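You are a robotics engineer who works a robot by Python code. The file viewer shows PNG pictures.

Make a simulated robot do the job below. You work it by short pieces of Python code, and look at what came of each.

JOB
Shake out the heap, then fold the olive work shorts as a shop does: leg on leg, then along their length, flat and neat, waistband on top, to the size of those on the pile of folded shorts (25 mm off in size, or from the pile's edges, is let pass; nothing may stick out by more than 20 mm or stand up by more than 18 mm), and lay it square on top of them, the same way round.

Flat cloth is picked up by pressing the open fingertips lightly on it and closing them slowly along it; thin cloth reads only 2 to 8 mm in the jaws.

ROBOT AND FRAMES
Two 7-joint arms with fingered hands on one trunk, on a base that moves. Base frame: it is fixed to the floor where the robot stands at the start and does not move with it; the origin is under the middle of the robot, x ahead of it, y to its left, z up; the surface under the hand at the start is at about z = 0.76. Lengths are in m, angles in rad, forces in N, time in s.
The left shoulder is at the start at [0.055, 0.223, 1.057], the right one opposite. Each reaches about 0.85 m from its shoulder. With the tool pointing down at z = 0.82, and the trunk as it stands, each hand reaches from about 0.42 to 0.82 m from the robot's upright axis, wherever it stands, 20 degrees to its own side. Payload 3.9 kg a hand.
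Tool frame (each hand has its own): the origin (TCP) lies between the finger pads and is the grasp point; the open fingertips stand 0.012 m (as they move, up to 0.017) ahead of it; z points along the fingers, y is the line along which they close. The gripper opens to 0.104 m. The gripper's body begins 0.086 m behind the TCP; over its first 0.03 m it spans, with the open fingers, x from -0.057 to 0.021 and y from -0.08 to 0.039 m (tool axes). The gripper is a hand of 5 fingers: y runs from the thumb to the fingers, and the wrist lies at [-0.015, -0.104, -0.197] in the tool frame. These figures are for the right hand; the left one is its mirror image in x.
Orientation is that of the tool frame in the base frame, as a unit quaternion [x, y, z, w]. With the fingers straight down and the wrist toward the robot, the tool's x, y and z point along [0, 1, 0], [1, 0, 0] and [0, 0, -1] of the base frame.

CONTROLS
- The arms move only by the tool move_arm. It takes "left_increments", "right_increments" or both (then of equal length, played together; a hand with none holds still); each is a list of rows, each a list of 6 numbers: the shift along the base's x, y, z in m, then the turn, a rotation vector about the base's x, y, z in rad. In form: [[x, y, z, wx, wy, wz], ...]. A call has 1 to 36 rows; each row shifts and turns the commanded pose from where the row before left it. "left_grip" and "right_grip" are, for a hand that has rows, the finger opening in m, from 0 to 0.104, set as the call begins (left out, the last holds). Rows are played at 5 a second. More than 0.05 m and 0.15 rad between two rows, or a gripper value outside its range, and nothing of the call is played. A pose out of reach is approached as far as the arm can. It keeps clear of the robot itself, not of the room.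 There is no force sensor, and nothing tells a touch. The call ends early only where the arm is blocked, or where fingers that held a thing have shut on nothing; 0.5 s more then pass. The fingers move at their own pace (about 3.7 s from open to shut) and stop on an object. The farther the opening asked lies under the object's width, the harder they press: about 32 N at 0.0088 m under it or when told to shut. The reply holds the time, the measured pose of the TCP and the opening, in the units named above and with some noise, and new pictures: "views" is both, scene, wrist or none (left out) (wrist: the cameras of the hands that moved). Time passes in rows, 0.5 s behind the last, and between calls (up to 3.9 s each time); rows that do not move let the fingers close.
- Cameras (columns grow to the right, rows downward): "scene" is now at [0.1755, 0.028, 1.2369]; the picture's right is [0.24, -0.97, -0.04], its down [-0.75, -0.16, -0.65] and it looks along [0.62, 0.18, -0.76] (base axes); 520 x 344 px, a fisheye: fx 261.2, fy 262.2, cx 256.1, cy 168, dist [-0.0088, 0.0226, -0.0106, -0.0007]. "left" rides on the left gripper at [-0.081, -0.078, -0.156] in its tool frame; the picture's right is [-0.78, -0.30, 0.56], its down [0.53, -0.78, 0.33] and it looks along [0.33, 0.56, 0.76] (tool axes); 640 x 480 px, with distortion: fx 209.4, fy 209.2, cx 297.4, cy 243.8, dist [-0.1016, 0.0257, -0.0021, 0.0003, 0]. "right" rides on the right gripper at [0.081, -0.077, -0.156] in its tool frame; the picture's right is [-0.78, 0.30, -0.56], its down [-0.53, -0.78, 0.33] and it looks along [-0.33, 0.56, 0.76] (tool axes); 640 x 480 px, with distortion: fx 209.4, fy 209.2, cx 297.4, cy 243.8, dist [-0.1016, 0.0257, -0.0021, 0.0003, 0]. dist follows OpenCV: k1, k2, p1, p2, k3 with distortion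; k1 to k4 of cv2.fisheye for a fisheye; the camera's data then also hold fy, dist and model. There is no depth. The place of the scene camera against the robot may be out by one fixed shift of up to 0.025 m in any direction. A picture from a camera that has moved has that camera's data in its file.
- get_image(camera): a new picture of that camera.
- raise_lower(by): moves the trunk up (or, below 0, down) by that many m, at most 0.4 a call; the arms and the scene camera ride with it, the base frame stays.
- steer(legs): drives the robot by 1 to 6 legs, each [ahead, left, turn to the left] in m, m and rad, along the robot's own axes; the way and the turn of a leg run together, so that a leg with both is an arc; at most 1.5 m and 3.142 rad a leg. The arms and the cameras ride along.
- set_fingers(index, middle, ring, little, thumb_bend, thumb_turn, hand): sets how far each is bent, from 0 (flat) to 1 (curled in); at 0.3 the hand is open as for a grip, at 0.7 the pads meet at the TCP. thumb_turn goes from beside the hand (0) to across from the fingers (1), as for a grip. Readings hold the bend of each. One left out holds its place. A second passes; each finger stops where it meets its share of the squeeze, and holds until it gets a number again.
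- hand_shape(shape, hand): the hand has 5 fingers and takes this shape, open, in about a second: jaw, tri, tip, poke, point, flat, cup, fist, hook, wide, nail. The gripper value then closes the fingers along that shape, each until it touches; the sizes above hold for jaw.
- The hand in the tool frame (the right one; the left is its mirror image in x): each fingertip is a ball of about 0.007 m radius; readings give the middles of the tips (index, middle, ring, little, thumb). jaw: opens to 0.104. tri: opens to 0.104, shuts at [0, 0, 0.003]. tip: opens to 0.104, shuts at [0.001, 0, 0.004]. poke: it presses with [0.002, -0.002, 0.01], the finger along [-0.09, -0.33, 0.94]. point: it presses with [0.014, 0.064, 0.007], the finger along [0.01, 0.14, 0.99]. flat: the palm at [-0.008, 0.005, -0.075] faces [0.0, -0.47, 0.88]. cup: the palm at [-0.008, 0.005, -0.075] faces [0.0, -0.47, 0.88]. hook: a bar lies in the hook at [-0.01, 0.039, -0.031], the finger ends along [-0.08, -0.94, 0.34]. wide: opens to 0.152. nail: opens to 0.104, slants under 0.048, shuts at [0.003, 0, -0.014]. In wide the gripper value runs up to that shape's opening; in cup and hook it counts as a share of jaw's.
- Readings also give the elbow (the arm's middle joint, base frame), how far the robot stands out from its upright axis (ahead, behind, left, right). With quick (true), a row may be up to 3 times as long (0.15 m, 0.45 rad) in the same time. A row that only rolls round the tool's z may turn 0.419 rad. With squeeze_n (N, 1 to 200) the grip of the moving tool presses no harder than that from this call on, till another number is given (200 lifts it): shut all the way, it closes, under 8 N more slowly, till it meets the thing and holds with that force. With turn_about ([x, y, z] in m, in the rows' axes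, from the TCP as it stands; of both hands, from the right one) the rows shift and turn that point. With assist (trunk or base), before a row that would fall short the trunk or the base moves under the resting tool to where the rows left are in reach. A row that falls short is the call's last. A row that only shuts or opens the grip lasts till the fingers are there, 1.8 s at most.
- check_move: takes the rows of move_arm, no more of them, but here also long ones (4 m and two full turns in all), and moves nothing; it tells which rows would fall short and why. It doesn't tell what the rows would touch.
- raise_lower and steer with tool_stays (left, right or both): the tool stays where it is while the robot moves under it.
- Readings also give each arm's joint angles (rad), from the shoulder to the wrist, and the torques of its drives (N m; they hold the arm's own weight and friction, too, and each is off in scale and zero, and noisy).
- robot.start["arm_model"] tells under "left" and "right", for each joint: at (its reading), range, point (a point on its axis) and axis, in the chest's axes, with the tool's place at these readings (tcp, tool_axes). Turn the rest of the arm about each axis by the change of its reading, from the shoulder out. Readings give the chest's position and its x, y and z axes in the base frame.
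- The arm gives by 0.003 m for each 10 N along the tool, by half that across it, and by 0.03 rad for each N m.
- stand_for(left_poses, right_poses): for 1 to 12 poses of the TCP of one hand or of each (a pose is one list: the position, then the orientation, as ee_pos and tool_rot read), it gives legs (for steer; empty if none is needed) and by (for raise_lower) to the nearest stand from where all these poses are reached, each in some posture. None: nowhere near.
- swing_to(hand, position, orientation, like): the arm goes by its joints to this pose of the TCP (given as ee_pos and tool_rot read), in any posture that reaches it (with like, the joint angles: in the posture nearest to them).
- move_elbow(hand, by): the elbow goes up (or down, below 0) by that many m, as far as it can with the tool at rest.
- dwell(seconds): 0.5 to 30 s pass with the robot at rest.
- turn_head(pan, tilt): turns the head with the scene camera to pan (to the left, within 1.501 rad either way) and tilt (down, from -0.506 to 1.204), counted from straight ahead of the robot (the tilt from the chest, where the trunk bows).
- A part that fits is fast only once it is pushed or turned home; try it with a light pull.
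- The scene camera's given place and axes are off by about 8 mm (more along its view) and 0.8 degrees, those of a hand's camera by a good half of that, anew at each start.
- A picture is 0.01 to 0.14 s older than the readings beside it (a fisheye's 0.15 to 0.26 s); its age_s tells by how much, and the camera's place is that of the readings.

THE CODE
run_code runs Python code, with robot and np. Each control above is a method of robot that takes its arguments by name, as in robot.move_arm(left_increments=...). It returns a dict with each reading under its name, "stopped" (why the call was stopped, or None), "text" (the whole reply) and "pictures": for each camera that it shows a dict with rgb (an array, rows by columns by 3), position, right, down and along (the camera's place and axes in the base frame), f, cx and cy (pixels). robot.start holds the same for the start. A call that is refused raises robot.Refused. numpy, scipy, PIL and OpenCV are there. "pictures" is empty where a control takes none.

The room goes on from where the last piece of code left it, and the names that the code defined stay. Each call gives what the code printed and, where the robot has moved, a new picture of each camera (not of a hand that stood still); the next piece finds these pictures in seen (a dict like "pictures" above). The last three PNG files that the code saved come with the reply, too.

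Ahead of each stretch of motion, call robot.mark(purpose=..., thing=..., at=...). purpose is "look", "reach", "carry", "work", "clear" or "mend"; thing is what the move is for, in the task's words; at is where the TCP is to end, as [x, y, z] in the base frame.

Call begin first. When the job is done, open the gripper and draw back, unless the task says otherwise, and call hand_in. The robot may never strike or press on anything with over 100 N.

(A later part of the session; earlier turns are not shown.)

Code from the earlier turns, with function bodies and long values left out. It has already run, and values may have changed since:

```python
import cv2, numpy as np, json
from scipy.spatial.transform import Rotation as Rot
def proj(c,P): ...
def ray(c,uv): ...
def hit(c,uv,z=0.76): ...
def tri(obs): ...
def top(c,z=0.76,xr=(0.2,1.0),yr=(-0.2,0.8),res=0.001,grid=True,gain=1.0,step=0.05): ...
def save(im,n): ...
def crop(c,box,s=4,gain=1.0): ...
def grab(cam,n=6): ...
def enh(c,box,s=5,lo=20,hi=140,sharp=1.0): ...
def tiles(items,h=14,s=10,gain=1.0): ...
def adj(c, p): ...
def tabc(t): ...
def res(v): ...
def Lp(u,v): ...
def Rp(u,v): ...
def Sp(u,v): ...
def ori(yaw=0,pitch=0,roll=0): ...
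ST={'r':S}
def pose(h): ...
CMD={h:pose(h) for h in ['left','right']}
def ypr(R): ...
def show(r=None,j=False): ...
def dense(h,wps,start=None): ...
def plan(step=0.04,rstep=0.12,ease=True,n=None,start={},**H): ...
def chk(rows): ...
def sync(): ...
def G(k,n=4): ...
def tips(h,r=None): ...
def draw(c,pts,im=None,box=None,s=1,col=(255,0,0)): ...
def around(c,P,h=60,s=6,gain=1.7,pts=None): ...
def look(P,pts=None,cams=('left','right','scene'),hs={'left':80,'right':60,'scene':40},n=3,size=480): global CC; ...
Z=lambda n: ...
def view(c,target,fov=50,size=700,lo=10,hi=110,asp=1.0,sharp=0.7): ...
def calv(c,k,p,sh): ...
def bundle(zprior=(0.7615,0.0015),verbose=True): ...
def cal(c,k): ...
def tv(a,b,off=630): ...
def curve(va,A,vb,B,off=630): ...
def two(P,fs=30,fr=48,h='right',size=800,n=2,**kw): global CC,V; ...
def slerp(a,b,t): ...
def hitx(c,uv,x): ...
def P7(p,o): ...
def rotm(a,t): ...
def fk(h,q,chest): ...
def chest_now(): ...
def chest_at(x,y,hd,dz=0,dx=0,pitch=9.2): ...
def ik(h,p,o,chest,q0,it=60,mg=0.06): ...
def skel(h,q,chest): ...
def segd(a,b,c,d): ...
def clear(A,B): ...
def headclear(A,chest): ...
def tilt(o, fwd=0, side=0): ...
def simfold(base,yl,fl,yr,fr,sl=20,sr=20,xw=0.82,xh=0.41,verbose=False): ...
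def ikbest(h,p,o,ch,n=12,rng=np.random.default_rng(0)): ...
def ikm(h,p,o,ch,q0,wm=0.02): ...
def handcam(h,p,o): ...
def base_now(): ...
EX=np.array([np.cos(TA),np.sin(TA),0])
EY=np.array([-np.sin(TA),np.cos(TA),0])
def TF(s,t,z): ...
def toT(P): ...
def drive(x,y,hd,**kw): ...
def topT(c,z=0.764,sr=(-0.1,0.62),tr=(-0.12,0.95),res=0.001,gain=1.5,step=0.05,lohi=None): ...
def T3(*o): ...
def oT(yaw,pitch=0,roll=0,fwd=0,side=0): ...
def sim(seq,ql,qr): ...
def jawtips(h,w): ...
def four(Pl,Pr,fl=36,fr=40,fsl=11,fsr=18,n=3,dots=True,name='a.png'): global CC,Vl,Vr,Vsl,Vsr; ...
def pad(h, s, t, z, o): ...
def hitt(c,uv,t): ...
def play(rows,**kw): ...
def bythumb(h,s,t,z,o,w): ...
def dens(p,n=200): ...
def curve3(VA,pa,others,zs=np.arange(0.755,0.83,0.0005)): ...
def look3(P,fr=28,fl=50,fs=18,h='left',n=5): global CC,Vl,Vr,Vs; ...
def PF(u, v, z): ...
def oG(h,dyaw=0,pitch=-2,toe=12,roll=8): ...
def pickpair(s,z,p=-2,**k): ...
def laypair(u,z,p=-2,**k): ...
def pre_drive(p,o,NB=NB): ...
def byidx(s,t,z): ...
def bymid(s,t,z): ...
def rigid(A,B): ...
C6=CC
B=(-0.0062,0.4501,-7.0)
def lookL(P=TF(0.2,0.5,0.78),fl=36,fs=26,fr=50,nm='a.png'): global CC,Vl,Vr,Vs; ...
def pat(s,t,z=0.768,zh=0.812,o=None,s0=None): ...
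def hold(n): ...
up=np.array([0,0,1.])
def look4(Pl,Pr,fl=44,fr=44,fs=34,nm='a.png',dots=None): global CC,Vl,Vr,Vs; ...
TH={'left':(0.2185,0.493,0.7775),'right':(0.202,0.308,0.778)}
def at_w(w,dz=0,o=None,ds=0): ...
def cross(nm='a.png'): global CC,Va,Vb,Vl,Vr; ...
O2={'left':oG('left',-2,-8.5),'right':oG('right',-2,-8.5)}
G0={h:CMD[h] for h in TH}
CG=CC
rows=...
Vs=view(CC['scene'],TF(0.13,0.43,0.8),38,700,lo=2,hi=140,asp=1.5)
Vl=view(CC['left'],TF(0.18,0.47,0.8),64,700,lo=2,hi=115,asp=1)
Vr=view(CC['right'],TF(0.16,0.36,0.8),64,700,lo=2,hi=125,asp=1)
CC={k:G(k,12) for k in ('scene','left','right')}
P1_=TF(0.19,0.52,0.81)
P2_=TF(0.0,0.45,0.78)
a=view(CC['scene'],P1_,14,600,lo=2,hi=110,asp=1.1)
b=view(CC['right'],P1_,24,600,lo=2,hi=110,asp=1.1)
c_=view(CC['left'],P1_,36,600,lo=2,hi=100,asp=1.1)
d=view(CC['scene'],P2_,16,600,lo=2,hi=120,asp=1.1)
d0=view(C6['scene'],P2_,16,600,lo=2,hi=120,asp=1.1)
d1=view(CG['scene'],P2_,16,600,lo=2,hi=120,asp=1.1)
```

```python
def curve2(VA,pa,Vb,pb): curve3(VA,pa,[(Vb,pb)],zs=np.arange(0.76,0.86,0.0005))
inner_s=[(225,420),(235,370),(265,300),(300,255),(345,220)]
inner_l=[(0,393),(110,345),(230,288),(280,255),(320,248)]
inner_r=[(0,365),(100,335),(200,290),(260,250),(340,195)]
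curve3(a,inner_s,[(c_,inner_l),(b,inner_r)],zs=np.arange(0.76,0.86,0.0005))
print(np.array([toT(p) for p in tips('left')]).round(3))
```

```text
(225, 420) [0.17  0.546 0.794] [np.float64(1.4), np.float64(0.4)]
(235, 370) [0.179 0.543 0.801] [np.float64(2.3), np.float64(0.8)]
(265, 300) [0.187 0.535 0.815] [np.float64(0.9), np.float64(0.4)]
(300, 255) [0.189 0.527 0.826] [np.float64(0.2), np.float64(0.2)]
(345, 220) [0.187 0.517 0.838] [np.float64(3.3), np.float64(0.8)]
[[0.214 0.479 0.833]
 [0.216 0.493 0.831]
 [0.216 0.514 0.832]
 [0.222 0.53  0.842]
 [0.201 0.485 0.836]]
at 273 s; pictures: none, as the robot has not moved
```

```python
def rel(ds,dz,p,dt=0): return {h:(G0[h][0]+ds*EX+dt*EY+dz*up,oG(h,-2,p)) for h in TH}
wp=[rel(-0.075,0.125,-2),rel(-0.125,0.195,0),rel(-0.145,0.275,2,0.01)]
rows=plan(step=0.028,**{h:[w[h] for w in wp] for h in TH}); print(len(rows['left']))
print({h:toT(G0[h][0]).round(3) for h in TH})
c=chk(rows)
if 'every row' in c['text']: play(rows)
show(j=True)
CC={k:G(k,6) for k in ('scene','left','right')}
Ph=0.5*(CMD['left'][0]+CMD['right'][0])-0.12*up
Vs=view(CC['scene'],Ph,62,800,lo=2,hi=140,asp=1.3); save(Vs['rgb'],'b.png')
Vl=view(CC['left'],Ph,64,700,lo=2,hi=115,asp=1); Vr=view(CC['right'],Ph,64,700,lo=2,hi=125,asp=1); save(np.hstack([Vl['rgb'],Vr['rgb']]),'c.png')
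```

```text
11
{'left': array([0.232, 0.489, 0.778]), 'right': array([0.216, 0.311, 0.778])}
every row is in reach
left fingertips at the last pose, as now bent (base frame): [[0.451, 0.361, 1.048], [0.453, 0.375, 1.047], [0.455, 0.396, 1.048], [0.46, 0.411, 1.058], [0.437, 0.367, 1.05]]
right fingertips at the last pose, as now bent (base frame): [[0.427, 0.2, 1.048], [0.429, 0.184, 1.047], [0.424, 0.165, 1.048], [0.427, 0.149, 1.058], [0.413, 0.195, 1.051]]
t 275.6 stopped None base [-0.0062, 0.4501, -0.122] chest [0.0148, 0.4488, 1.0648]
left [0.4472, 0.3699, 1.0516] [-17.    1.6  -7.5] w 0.0 err [ 2.7 -1.8 -1.4]
   q [1.89, 0.321, -1.129, 1.906, 1.223, -1.745, 1.353] tq [12.6, 0.15, 9.19, -1.04, -0.67, 0.32, -0.01] elb [0.398, 0.715, 1.119] bend [0.67, 0.7, 0.72, 0.72, 0.68, 1.0]
right [0.4192, 0.1922, 1.0521] [6.3 1.5 7.3] w 0.001 err [ 1.3 -2.  -1.4]
   q [2.054, 1.1, -1.293, 2.087, 1.583, -1.436, 0.85] tq [13.37, -1.47, 7.35, -2.68, -0.78, 0.69, -0.01] elb [0.144, -0.076, 1.118] bend [0.67, 0.68, 0.71, 0.71, 0.69, 1.0]
at 277 s; pictures: scene, right, left, b.png, c.png
```

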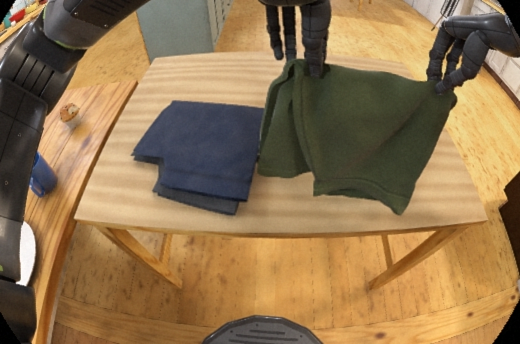

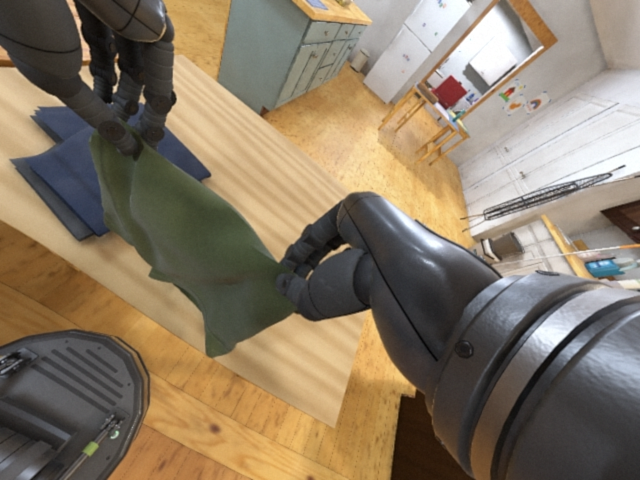

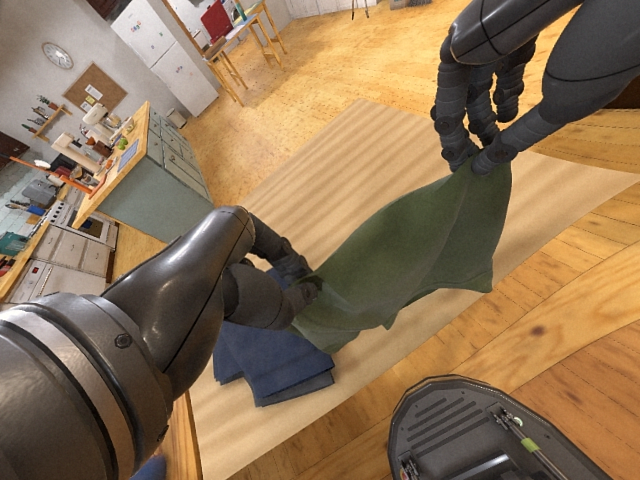

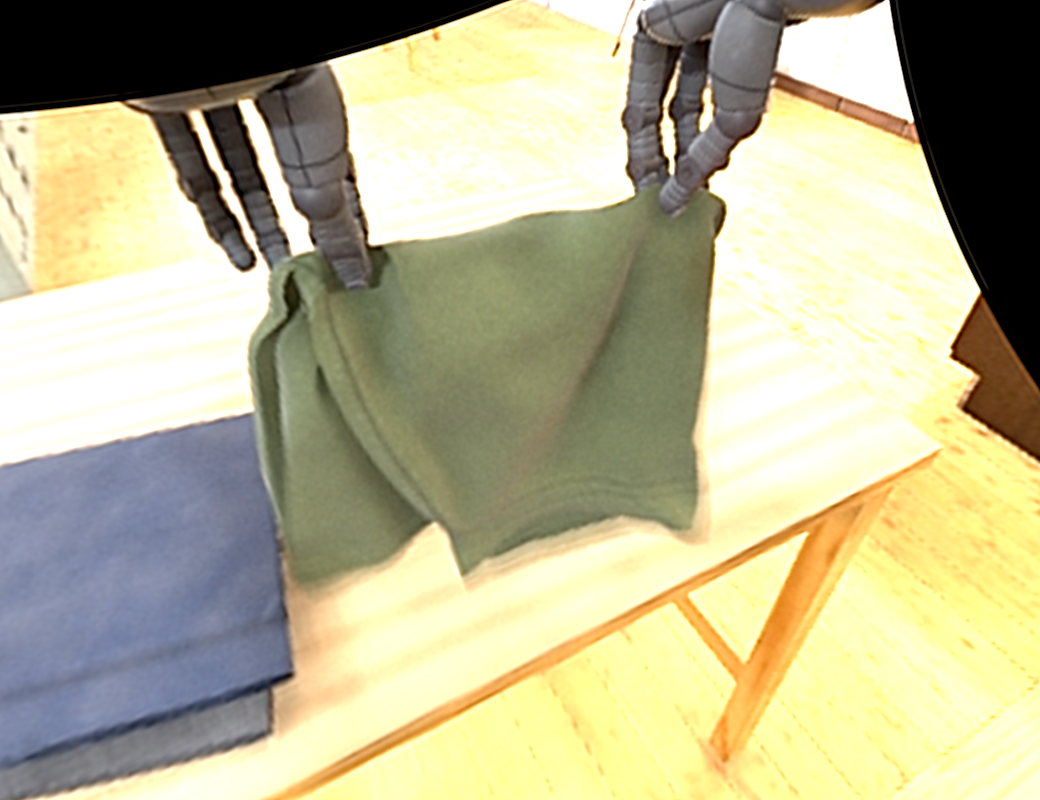

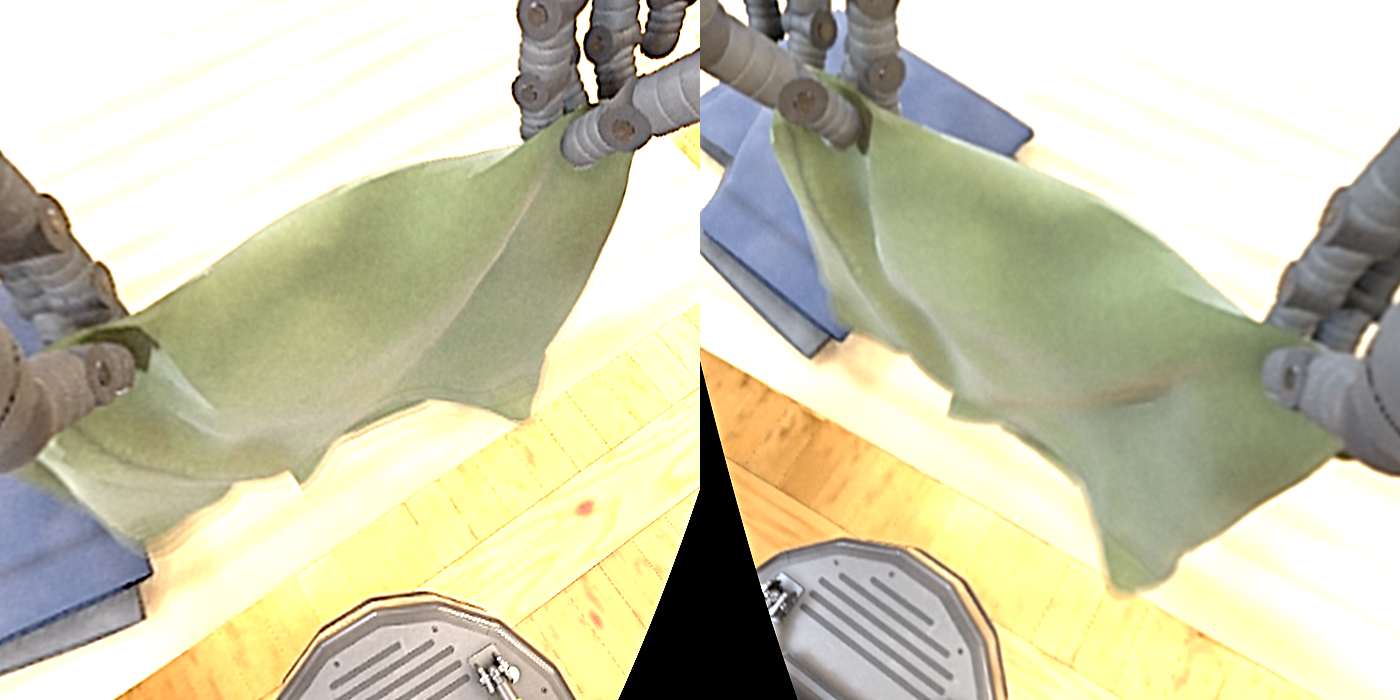

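```python
CC={k:G(k,3) for k in ('scene','left','right')}
Ph=TF(0.08,0.42,0.84)
Vs=view(CC['scene'],Ph,36,700,lo=2,hi=130,asp=1.6); save(Vs['rgb'],'b.png')
Vl=view(CC['left'],Ph,44,700,lo=2,hi=115,asp=1.4); Vr=view(CC['right'],Ph,44,700,lo=2,hi=125,asp=1.4); save(Vl['rgb'],'a.png'); save(Vr['rgb'],'c.png')
for h in TH: print(np.array([toT(p) for p in tips(h)]).round(3))
```

```text
[[0.095 0.488 1.048]
 [0.096 0.503 1.047]
 [0.097 0.524 1.048]
 [0.101 0.539 1.058]
 [0.081 0.495 1.05 ]]
[[0.08  0.327 1.048]
 [0.083 0.311 1.047]
 [0.08  0.292 1.049]
 [0.082 0.276 1.058]
 [0.067 0.321 1.052]]
at 278 s; pictures: b.png, a.png, c.png
```

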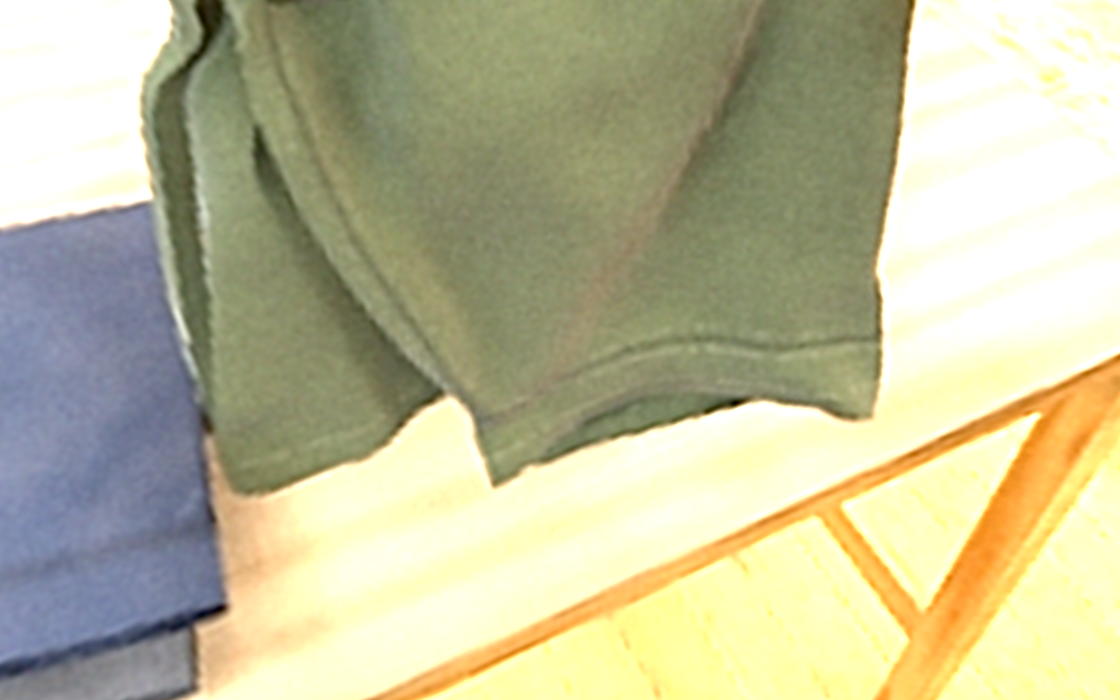

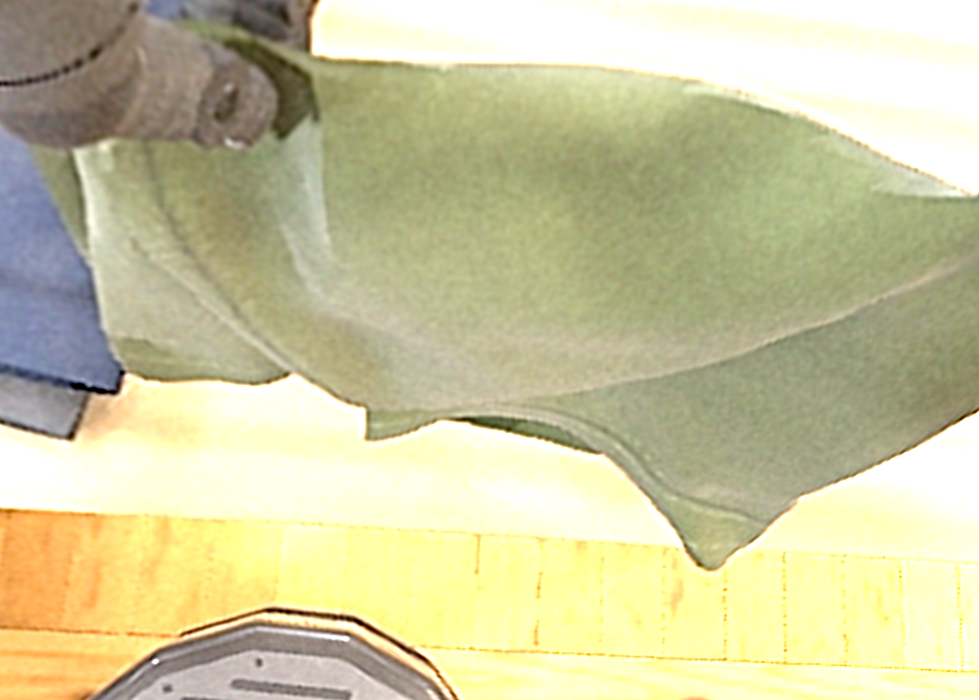

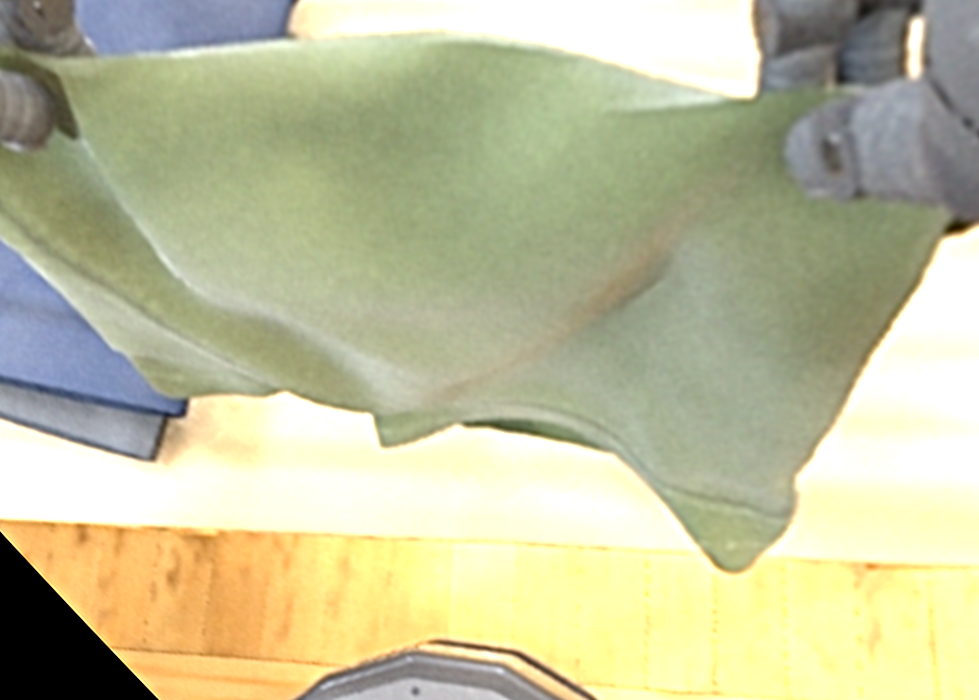

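```python
print('outer corner',T3((Vl,(368,440)),(Vr,(384,446)),(Vs,(495,487))))
print('right end',T3((Vl,(712,569)),(Vr,(735,572)),(Vs,(868,418))))
print('hem corner',T3((Vl,(125,376)),(Vr,(165,393)),(Vs,(240,493))))
print('L4 edge'); curve3(Vs,[(530,465),(600,445),(680,420),(745,403)],[(Vl,[(440,421),(520,438),(602,455)]),(Vr,[(460,427),(540,441),(612,453)])],zs=np.arange(0.76,0.86,0.0005))
print('hem'); curve3(Vs,[(290,482),(370,455),(440,400)],[(Vl,[(125,376),(200,382),(260,384),(290,375)]),(Vr,[(165,393),(230,393),(285,391)])],zs=np.arange(0.8,0.96,0.0005))
V2=view(CC['scene'],TF(0.09,0.42,1.03),66,600,lo=2,hi=130,asp=2); save(V2['rgb'],'a.png')
```

```text
outer corner (array([0.0386, 0.4708, 0.8194]), array([0.0006, 0.0005, 0.0009]))
right end (array([-0.0095,  0.3144,  0.8333]), array([0.0006, 0.0007, 0.0002]))
hem corner (array([0.055 , 0.5671, 0.8562]), array([0.0014, 0.0038, 0.004 ]))
L4 edge
(530, 465) [0.058 0.447 0.794] [np.float64(10.9), np.float64(8.2)]
(600, 445) [0.048 0.415 0.803] [np.float64(0.4), np.float64(0.4)]
(680, 420) [0.042 0.376 0.805] [np.float64(0.4), np.float64(0.4)]
(745, 403) [0.028 0.352 0.822] [np.float64(16.3), np.float64(17.4)]
hem
(290, 482) [0.053 0.551 0.859] [np.float64(0.2), np.float64(0.1)]
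(370, 455) [0.055 0.518 0.853] [np.float64(0.3), np.float64(0.4)]
(440, 400) [0.045 0.488 0.885] [np.float64(14.7), np.float64(7.2)]
at 278 s; pictures: a.png
```

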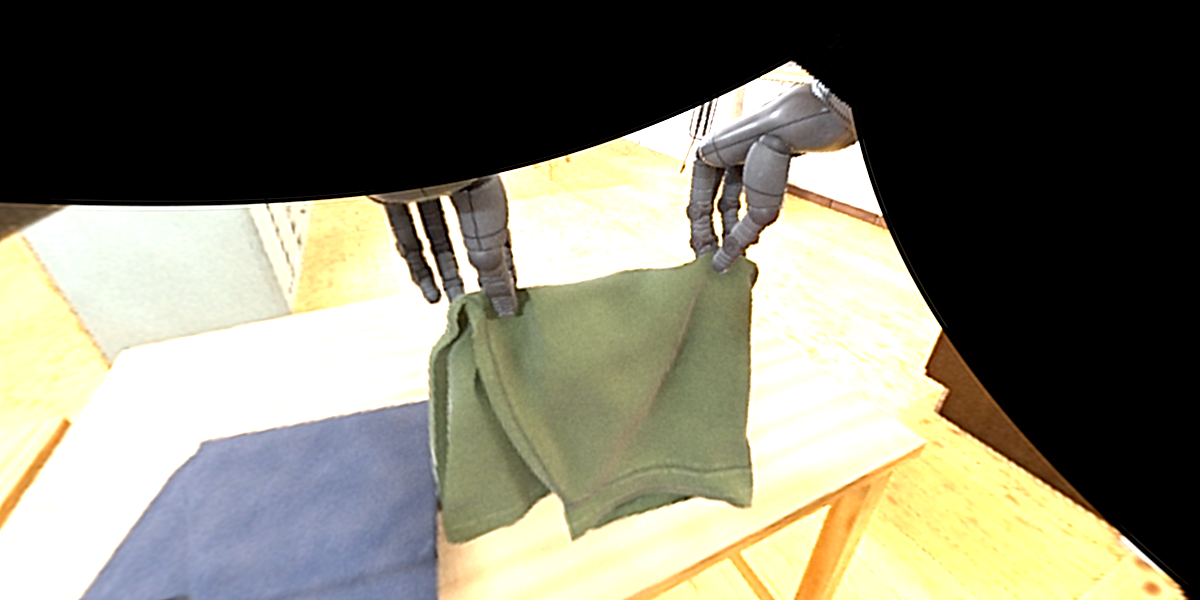

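```python
PA=np.radians(-10.4); PO=np.array([0.313,0.560])
def toP(p):
    q=toT(p); d=q[:2]-PO; return np.array([d[0]*np.cos(PA)+d[1]*np.sin(PA),-d[0]*np.sin(PA)+d[1]*np.cos(PA),q[2]])
VV={'left':0.220,'right':0.038}
def lay(u,z,p,dv=0): return {h:(PF(u,VV[h]+dv,z)+np.array([-0.0018,0.0018,0.0015]),oG(h,-7.3,p)) for h in TH}
def P2(wp,**k): return plan(**k,**{h:[w[h] for w in wp] for h in TH})
hov=lay(-0.25,1.055,0)
midw={h:(0.5*(CMD[h][0]+hov[h][0])+0.012*up,oG(h,-4.6,1)) for h in TH}
rows=P2([midw,hov],n=14)
r2=plan(step=0.03,start=hov,**{h:[w[h] for w in [lay(-0.19,0.985,-2),lay(-0.10,0.89,-5),lay(-0.02,0.814,-8),lay(0.0,0.82,-8)]] for h in TH})
print(len(r2['left'])); c=chk({h:np.vstack([rows[h],r2[h]]) for h in TH})
print({h:toT(hov[h][0]).round(3) for h in TH}, np.linalg.norm(CMD['left'][0]-CMD['right'][0]))
qs=(np.array(ST['r']['left_joint angles']),np.array(ST['r']['right_joint angles']))
sim([(B,w['left'],w['right']) for w in [midw,hov,lay(-0.19,0.985,-2),lay(-0.10,0.89,-5),lay(-0.02,0.814,-8)]],*qs)
```

```text
14
every row is in reach
left fingertips at the last pose, as now bent (base frame): [[0.728, 0.623, 0.816], [0.732, 0.637, 0.815], [0.735, 0.659, 0.816], [0.744, 0.672, 0.825], [0.716, 0.631, 0.821]]
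right fingertips at the last pose, as now bent (base frame): [[0.69, 0.463, 0.814], [0.69, 0.447, 0.813], [0.683, 0.428, 0.815], [0.686, 0.412, 0.824], [0.676, 0.459, 0.82]]
{'left': array([0.105, 0.823, 1.056]), 'right': array([0.072, 0.644, 1.056])} 0.17949229046421514
(-0.0062, 0.4501, -7.0) L 0.000 0.47 R 0.000 0.50 clr 0.048 head 0.149 0.102 elbz 1.14 1.2
(-0.0062, 0.4501, -7.0) L 0.000 0.57 R 0.000 0.51 clr 0.050 head 0.244 0.076 elbz 1.1 1.23
(-0.0062, 0.4501, -7.0) L 0.000 0.69 R 0.000 0.52 clr 0.050 head 0.295 0.138 elbz 1.09 1.18
(-0.0062, 0.4501, -7.0) L 0.000 0.90 R 0.000 0.49 clr 0.050 head 0.357 0.223 elbz 1.06 1.1
(-0.0062, 0.4501, -7.0) L 0.000 0.93 R 0.000 0.34 clr 0.050 head 0.332 0.228 elbz 1.02 1.03
at 278 s; pictures: scene
```

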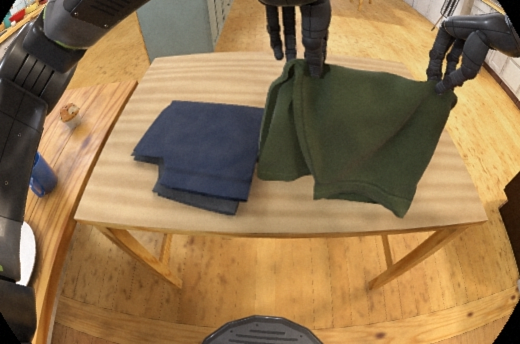

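```python
def smooth(wp,n):
    fine=P2(wp,n=120,ease=False); x=np.linspace(0,1,n+1); s=(1-np.cos(np.pi*x))/2; idx=np.round(s*120).astype(int); out={}
    for h,v in fine.items():
        rr=[]
        for a_,b_ in zip(idx[:-1],idx[1:]):
            q=Rot.identity()
            for w in v[a_:b_]: q=Rot.from_rotvec(w[3:])*q
            rr.append(np.r_[v[a_:b_,:3].sum(0),q.as_rotvec()])
        out[h]=np.array(rr)
    return out
rows=smooth([midw,hov],15); print(np.linalg.norm(rows['left'][:,:3],axis=1).round(3))
play(rows); show(j=True)
def lookP(Ph,fs=50,fw=56,n=3):
    global CC,Vs,Vl,Vr
    CC={k:G(k,n) for k in ('scene','left','right')}
    Vs=view(CC['scene'],Ph,fs,750,lo=2,hi=135,asp=1.4); save(Vs['rgb'],'b.png')
    Vl=view(CC['left'],Ph,fw,700,lo=2,hi=115,asp=1.4); Vr=view(CC['right'],Ph,fw,700,lo=2,hi=125,asp=1.4); save(Vl['rgb'],'a.png'); save(Vr['rgb'],'c.png')
G('scene',6)
lookP(PF(-0.25,0.13,0.84),46,50)
```

```text
[0.003 0.011 0.016 0.024 0.027 0.03  0.035 0.033 0.035 0.03  0.027 0.024 0.016 0.011 0.003]
t 282.1 stopped None base [-0.0062, 0.4501, -0.122] chest [0.0147, 0.4523, 1.0652]
left [0.4825, 0.6923, 1.0551] [-22.2  -0.1  -8.1] w 0.0 err [ 1.6 -1.7 -1.4]
   q [1.627, 1.203, -0.775, 1.951, 1.607, -1.607, 0.525] tq [9.57, 1.38, 7.97, -0.75, -0.17, 0.97, -0.04] elb [0.247, 0.949, 1.061] bend [0.67, 0.7, 0.72, 0.72, 0.68, 1.0]
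right [0.4389, 0.5156, 1.0543] [ 1.1 -0.5  8. ] w 0.0 err [ 1.2 -1.6 -2.2]
   q [2.185, 0.117, -1.421, 1.735, 1.421, -1.529, 1.564] tq [16.03, 2.83, 8.01, -3.11, -1.06, 0.17, -0.08] elb [0.313, 0.17, 1.207] bend [0.67, 0.68, 0.71, 0.72, 0.69, 1.0]
at 283 s; pictures: scene, right, left, b.png, a.png, c.png
```

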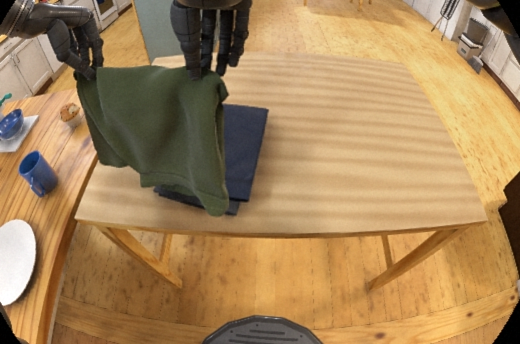

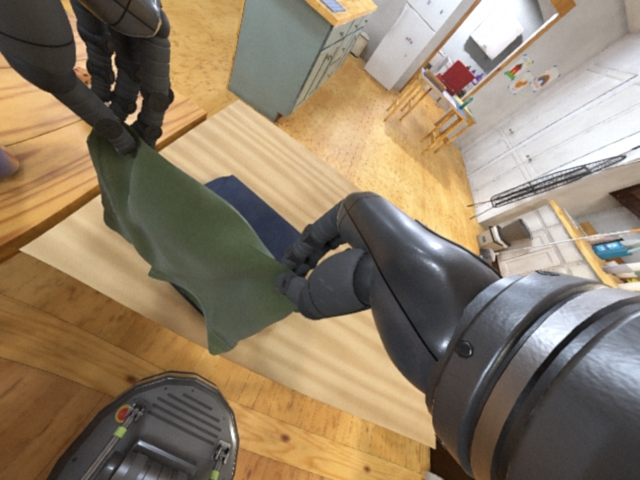

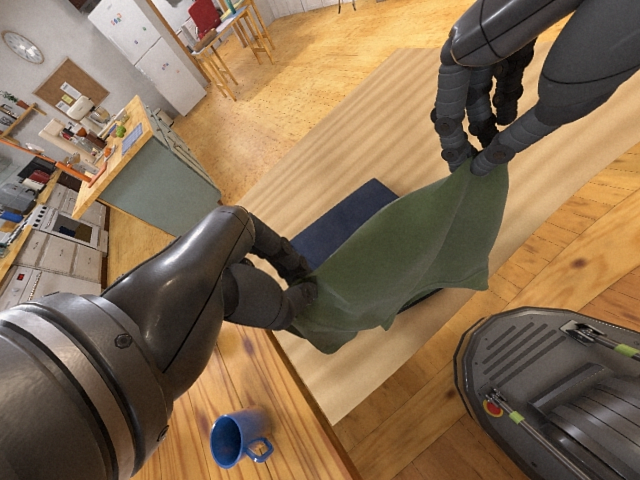

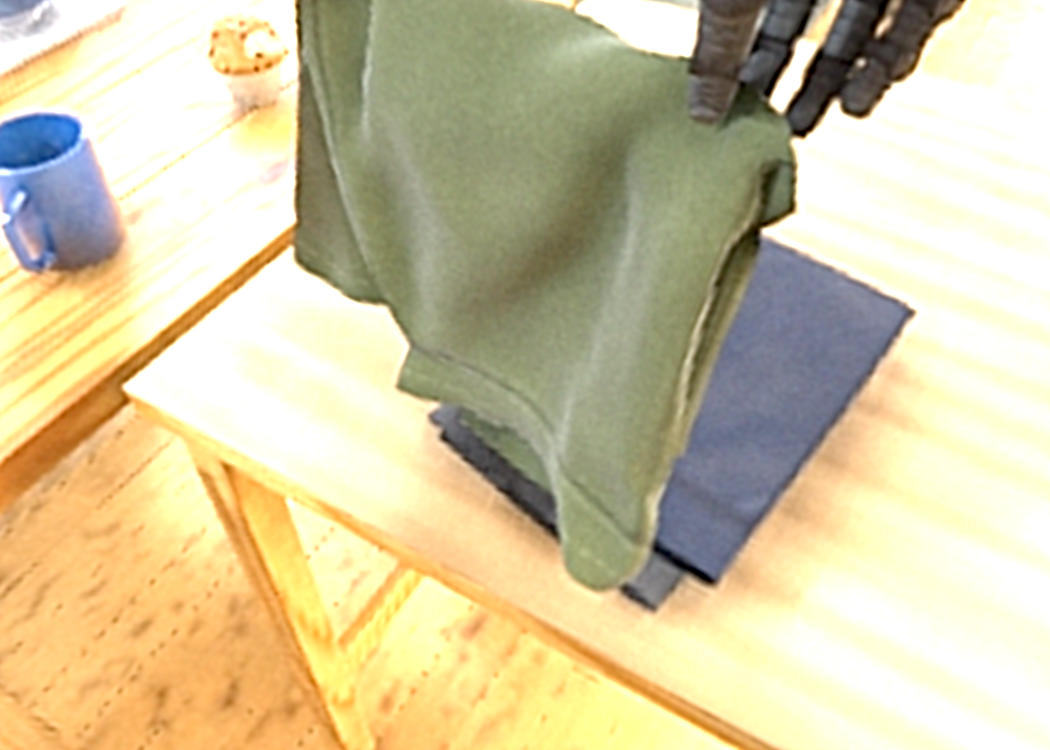

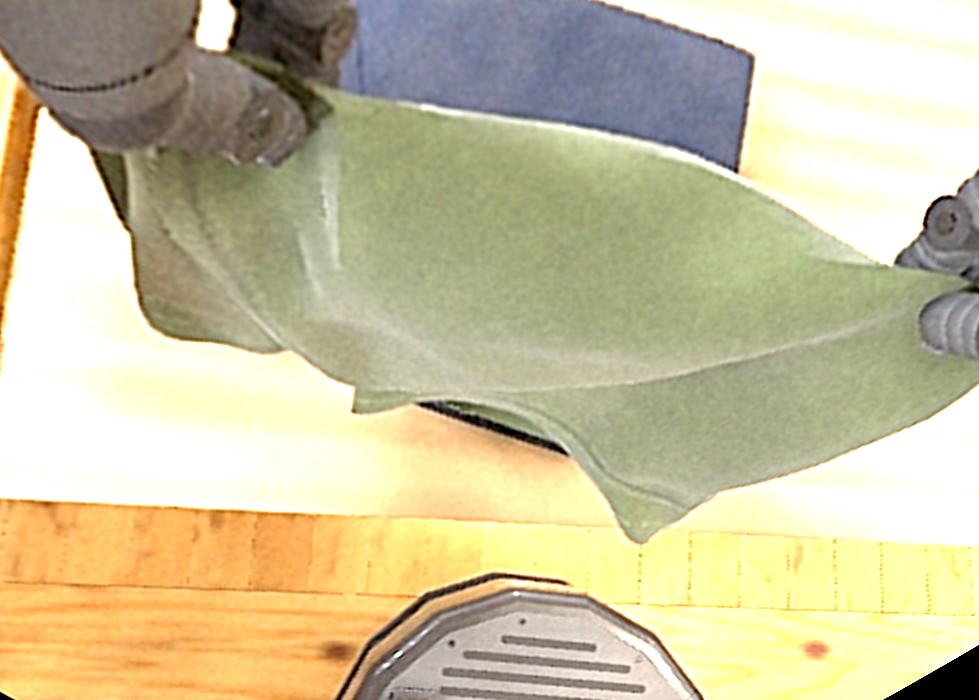

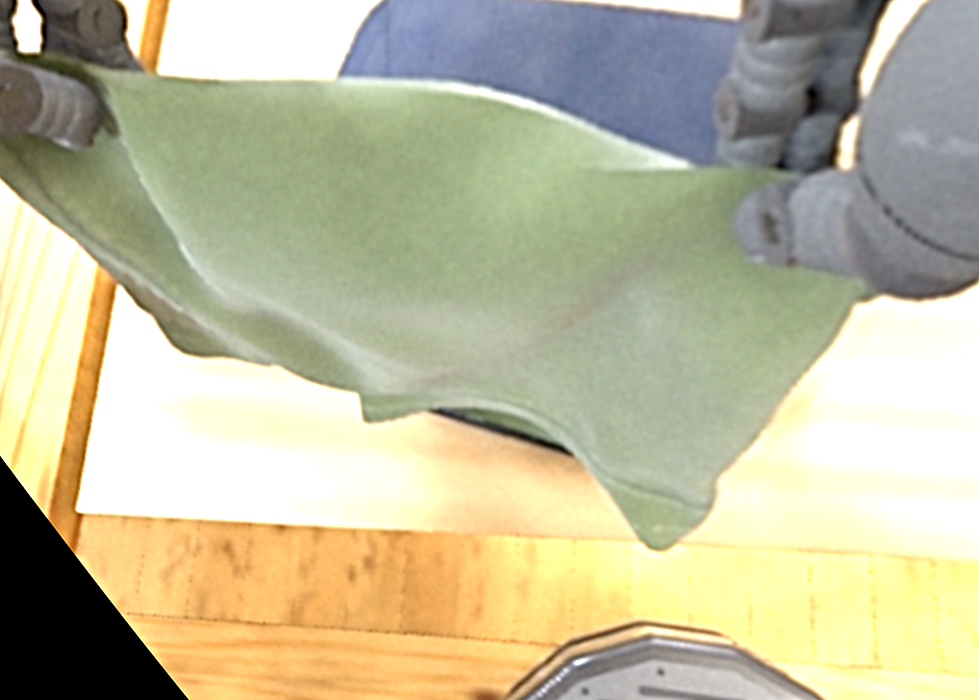

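```python
def TP(*o):
    p,e=tri(o); return toP(p).round(4),np.round(e,4)
print('outer',TP((Vl,(354,413)),(Vr,(365,422)),(Vs,(399,385))))
print('right',TP((Vl,(642,542)),(Vr,(658,548)),(Vs,(600,588))))
print('hem',TP((Vl,(160,332)),(Vr,(185,352)),(Vs,(297,260))))
print('navy WR',toP(hit(Vs,[(716,583)],0.788)[0]).round(3),'WL',toP(hit(Vs,[(441,425)],0.786)[0]).round(3),'FR',toP(hit(Vs,[(914,313)],0.791)[0]).round(3),toP(hit(Vl,[(754,55)],0.791)[0]).round(3))
curve3(Vs,[(465,425),(500,455),(545,485)],[(Vl,[(420,400),(500,417),(555,440)]),(Vr,[(440,408),(510,420),(560,440)])],zs=np.arange(0.76,0.86,0.0005))
```

```text
outer (array([-0.2982,  0.1878,  0.8281]), array([0.0011, 0.0017, 0.002 ]))
right (array([-0.3248,  0.023 ,  0.8261]), array([0.0017, 0.0042, 0.0057]))
hem (array([-0.2879,  0.2806,  0.8631]), array([0.0015, 0.0022, 0.001 ]))
navy WR [-0.26  -0.015  0.788] WL [-0.28   0.173  0.786] FR [ 0.002 -0.004  0.791] [ 0.005 -0.003  0.791]
(465, 425) [0.065 0.759 0.805] [np.float64(0.2), np.float64(0.2)]
(500, 455) [0.062 0.733 0.796] [np.float64(0.1), np.float64(0.1)]
(545, 485) [0.051 0.696 0.808] [np.float64(0.8), np.float64(0.6)]
at 283 s; pictures: none, as the robot has not moved
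```

```python
rows=P2([lay(-0.248,1.03,0),lay(-0.225,0.997,-1),lay(-0.19,0.962,-2)],step=0.016); print(len(rows['left']))
play(rows); show(); lookP(PF(-0.23,0.13,0.83),44,54)
```

```text
9
t 285.3 stopped None base [-0.0062, 0.4501, -0.122] chest [0.015, 0.4524, 1.0653]
left [0.5408, 0.6779, 0.9627] [-22.4  -2.   -8.5] w 0.0 err [ 1.6 -1.9 -0.8]
right [0.4969, 0.5009, 0.9619] [ 1.1 -2.4  8.1] w 0.0 err [ 0.9 -2.1 -1.6]
at 285 s; pictures: scene, right, left, b.png, a.png, c.png
```

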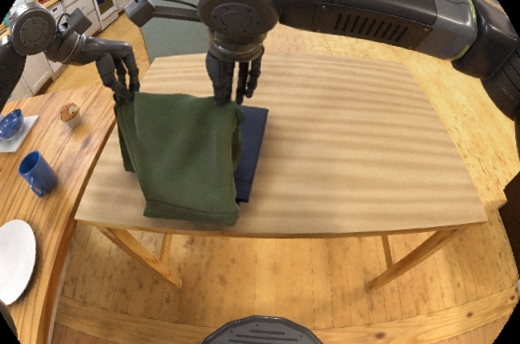

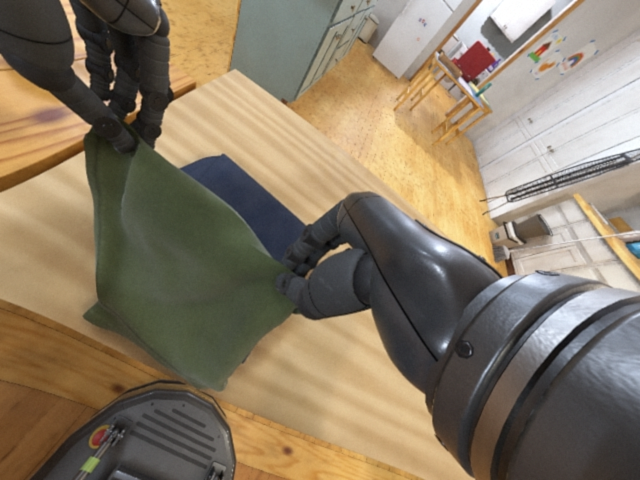

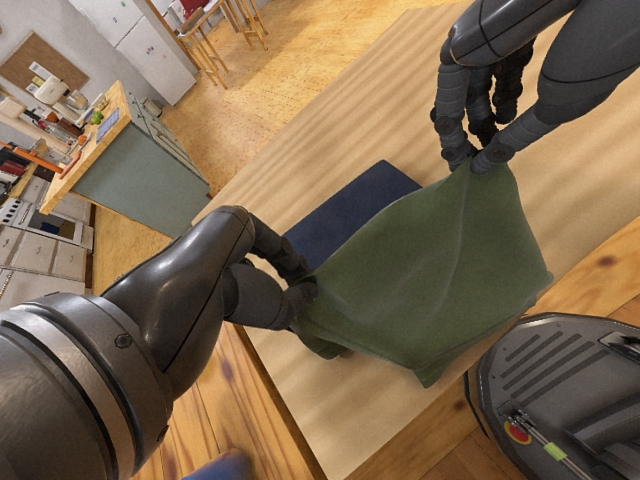

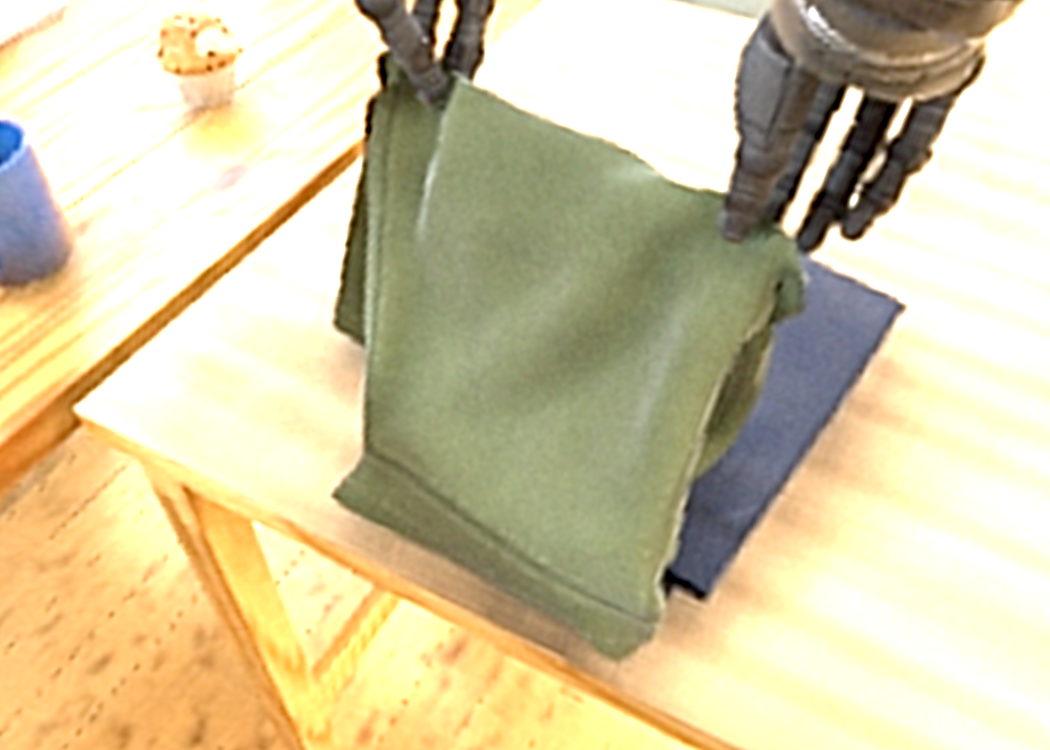

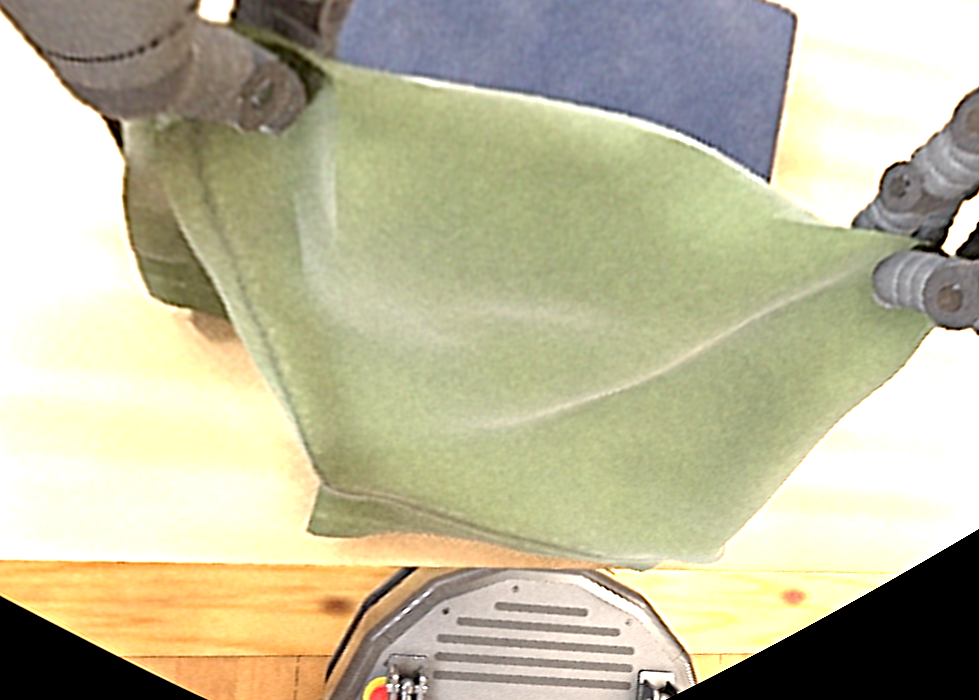

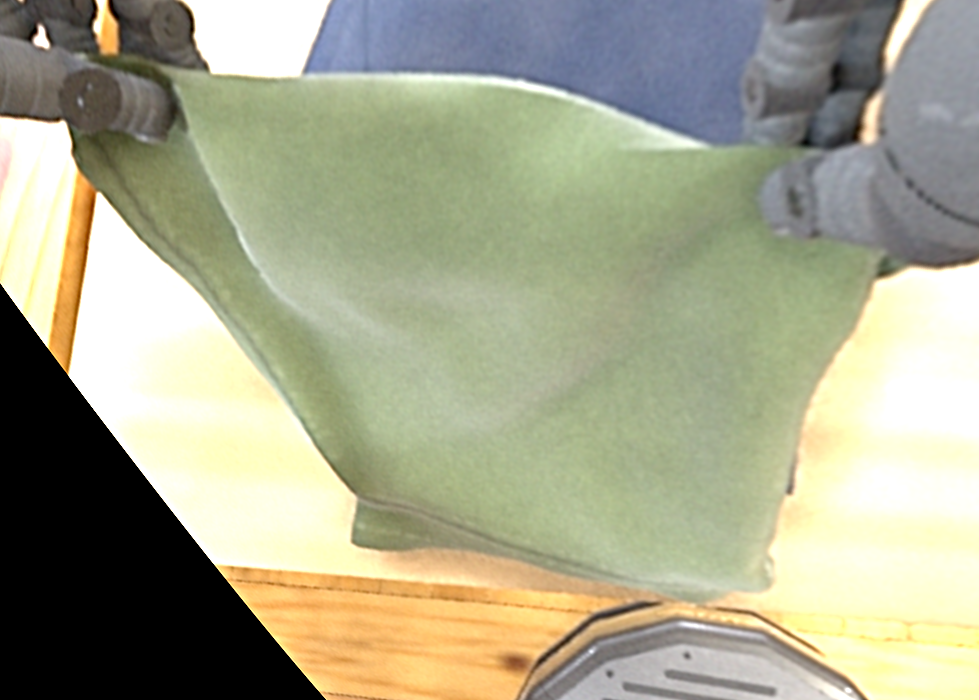

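```python
print('outer',TP((Vl,(308,530)),(Vr,(353,542)),(Vs,(333,495))))
print('seam L',TP((Vl,(325,487)),(Vr,(358,499)),(Vs,(367,450))))
print('right tip',TP((Vl,(640,568)),(Vr,(700,600)),(Vs,(620,659))))
print('seam R',TP((Vl,(720,555)),(Vr,(770,583)),(Vs,(660,620))))
print('hem',TP((Vl,(150,293)),(Vs,(335,325))))
print('navy WR',toP(hit(Vs,[(704,600)],0.788)[0]).round(3),'FR',toP(hit(Vs,[(904,307)],0.791)[0]).round(3))
curve3(Vs,[(400,535),(480,580),(560,620)],[(Vl,[(308,530),(400,533),(480,540),(560,555),(640,568)]),(Vr,[(353,542),(440,548),(520,562),(620,585),(700,600)])],zs=np.arange(0.75,0.86,0.0005))
```

```text
outer (array([-0.3338,  0.1877,  0.7756]), array([0.0012, 0.0016, 0.0004]))
seam L (array([-0.3089,  0.1837,  0.796 ]), array([0.0017, 0.0023, 0.0017]))
right tip (array([-0.3148,  0.01  ,  0.7716]), array([0.0036, 0.0052, 0.0088]))
seam R (array([-0.2978, -0.0074,  0.8111]), array([0.0011, 0.0018, 0.0008]))
hem (array([-0.2379,  0.2899,  0.7751]), array([0.0009, 0.0009]))
navy WR [-0.263 -0.015  0.788] FR [ 0.003 -0.004  0.791]
(400, 535) [0.018 0.758 0.771] [np.float64(1.1), np.float64(0.8)]
(480, 580) [0.013 0.703 0.774] [np.float64(1.4), np.float64(1.5)]
(560, 620) [0.008 0.653 0.785] [np.float64(1.1), np.float64(1.1)]
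at 285 s; pictures: none, as the robot has not moved
```

```python
rows=P2([lay(-0.158,0.95,-3),lay(-0.108,0.897,-5),lay(-0.066,0.852,-7)],step=0.016); print(len(rows['left']))
play(rows); show(); lookP(PF(-0.16,0.13,0.80),42,70)
```

```text
13
t 288.4 stopped None base [-0.0062, 0.4501, -0.122] chest [0.0157, 0.452, 1.066]
left [0.661, 0.6489, 0.8525] [-22.6  -6.8  -9.6] w 0.0 err [ 1.3 -1.4 -1. ]
right [0.6173, 0.4715, 0.8521] [ 1.3 -7.3  9.3] w 0.0 err [ 0.8 -2.  -1.4]
at 289 s; pictures: scene, right, left, b.png, a.png, c.png
```

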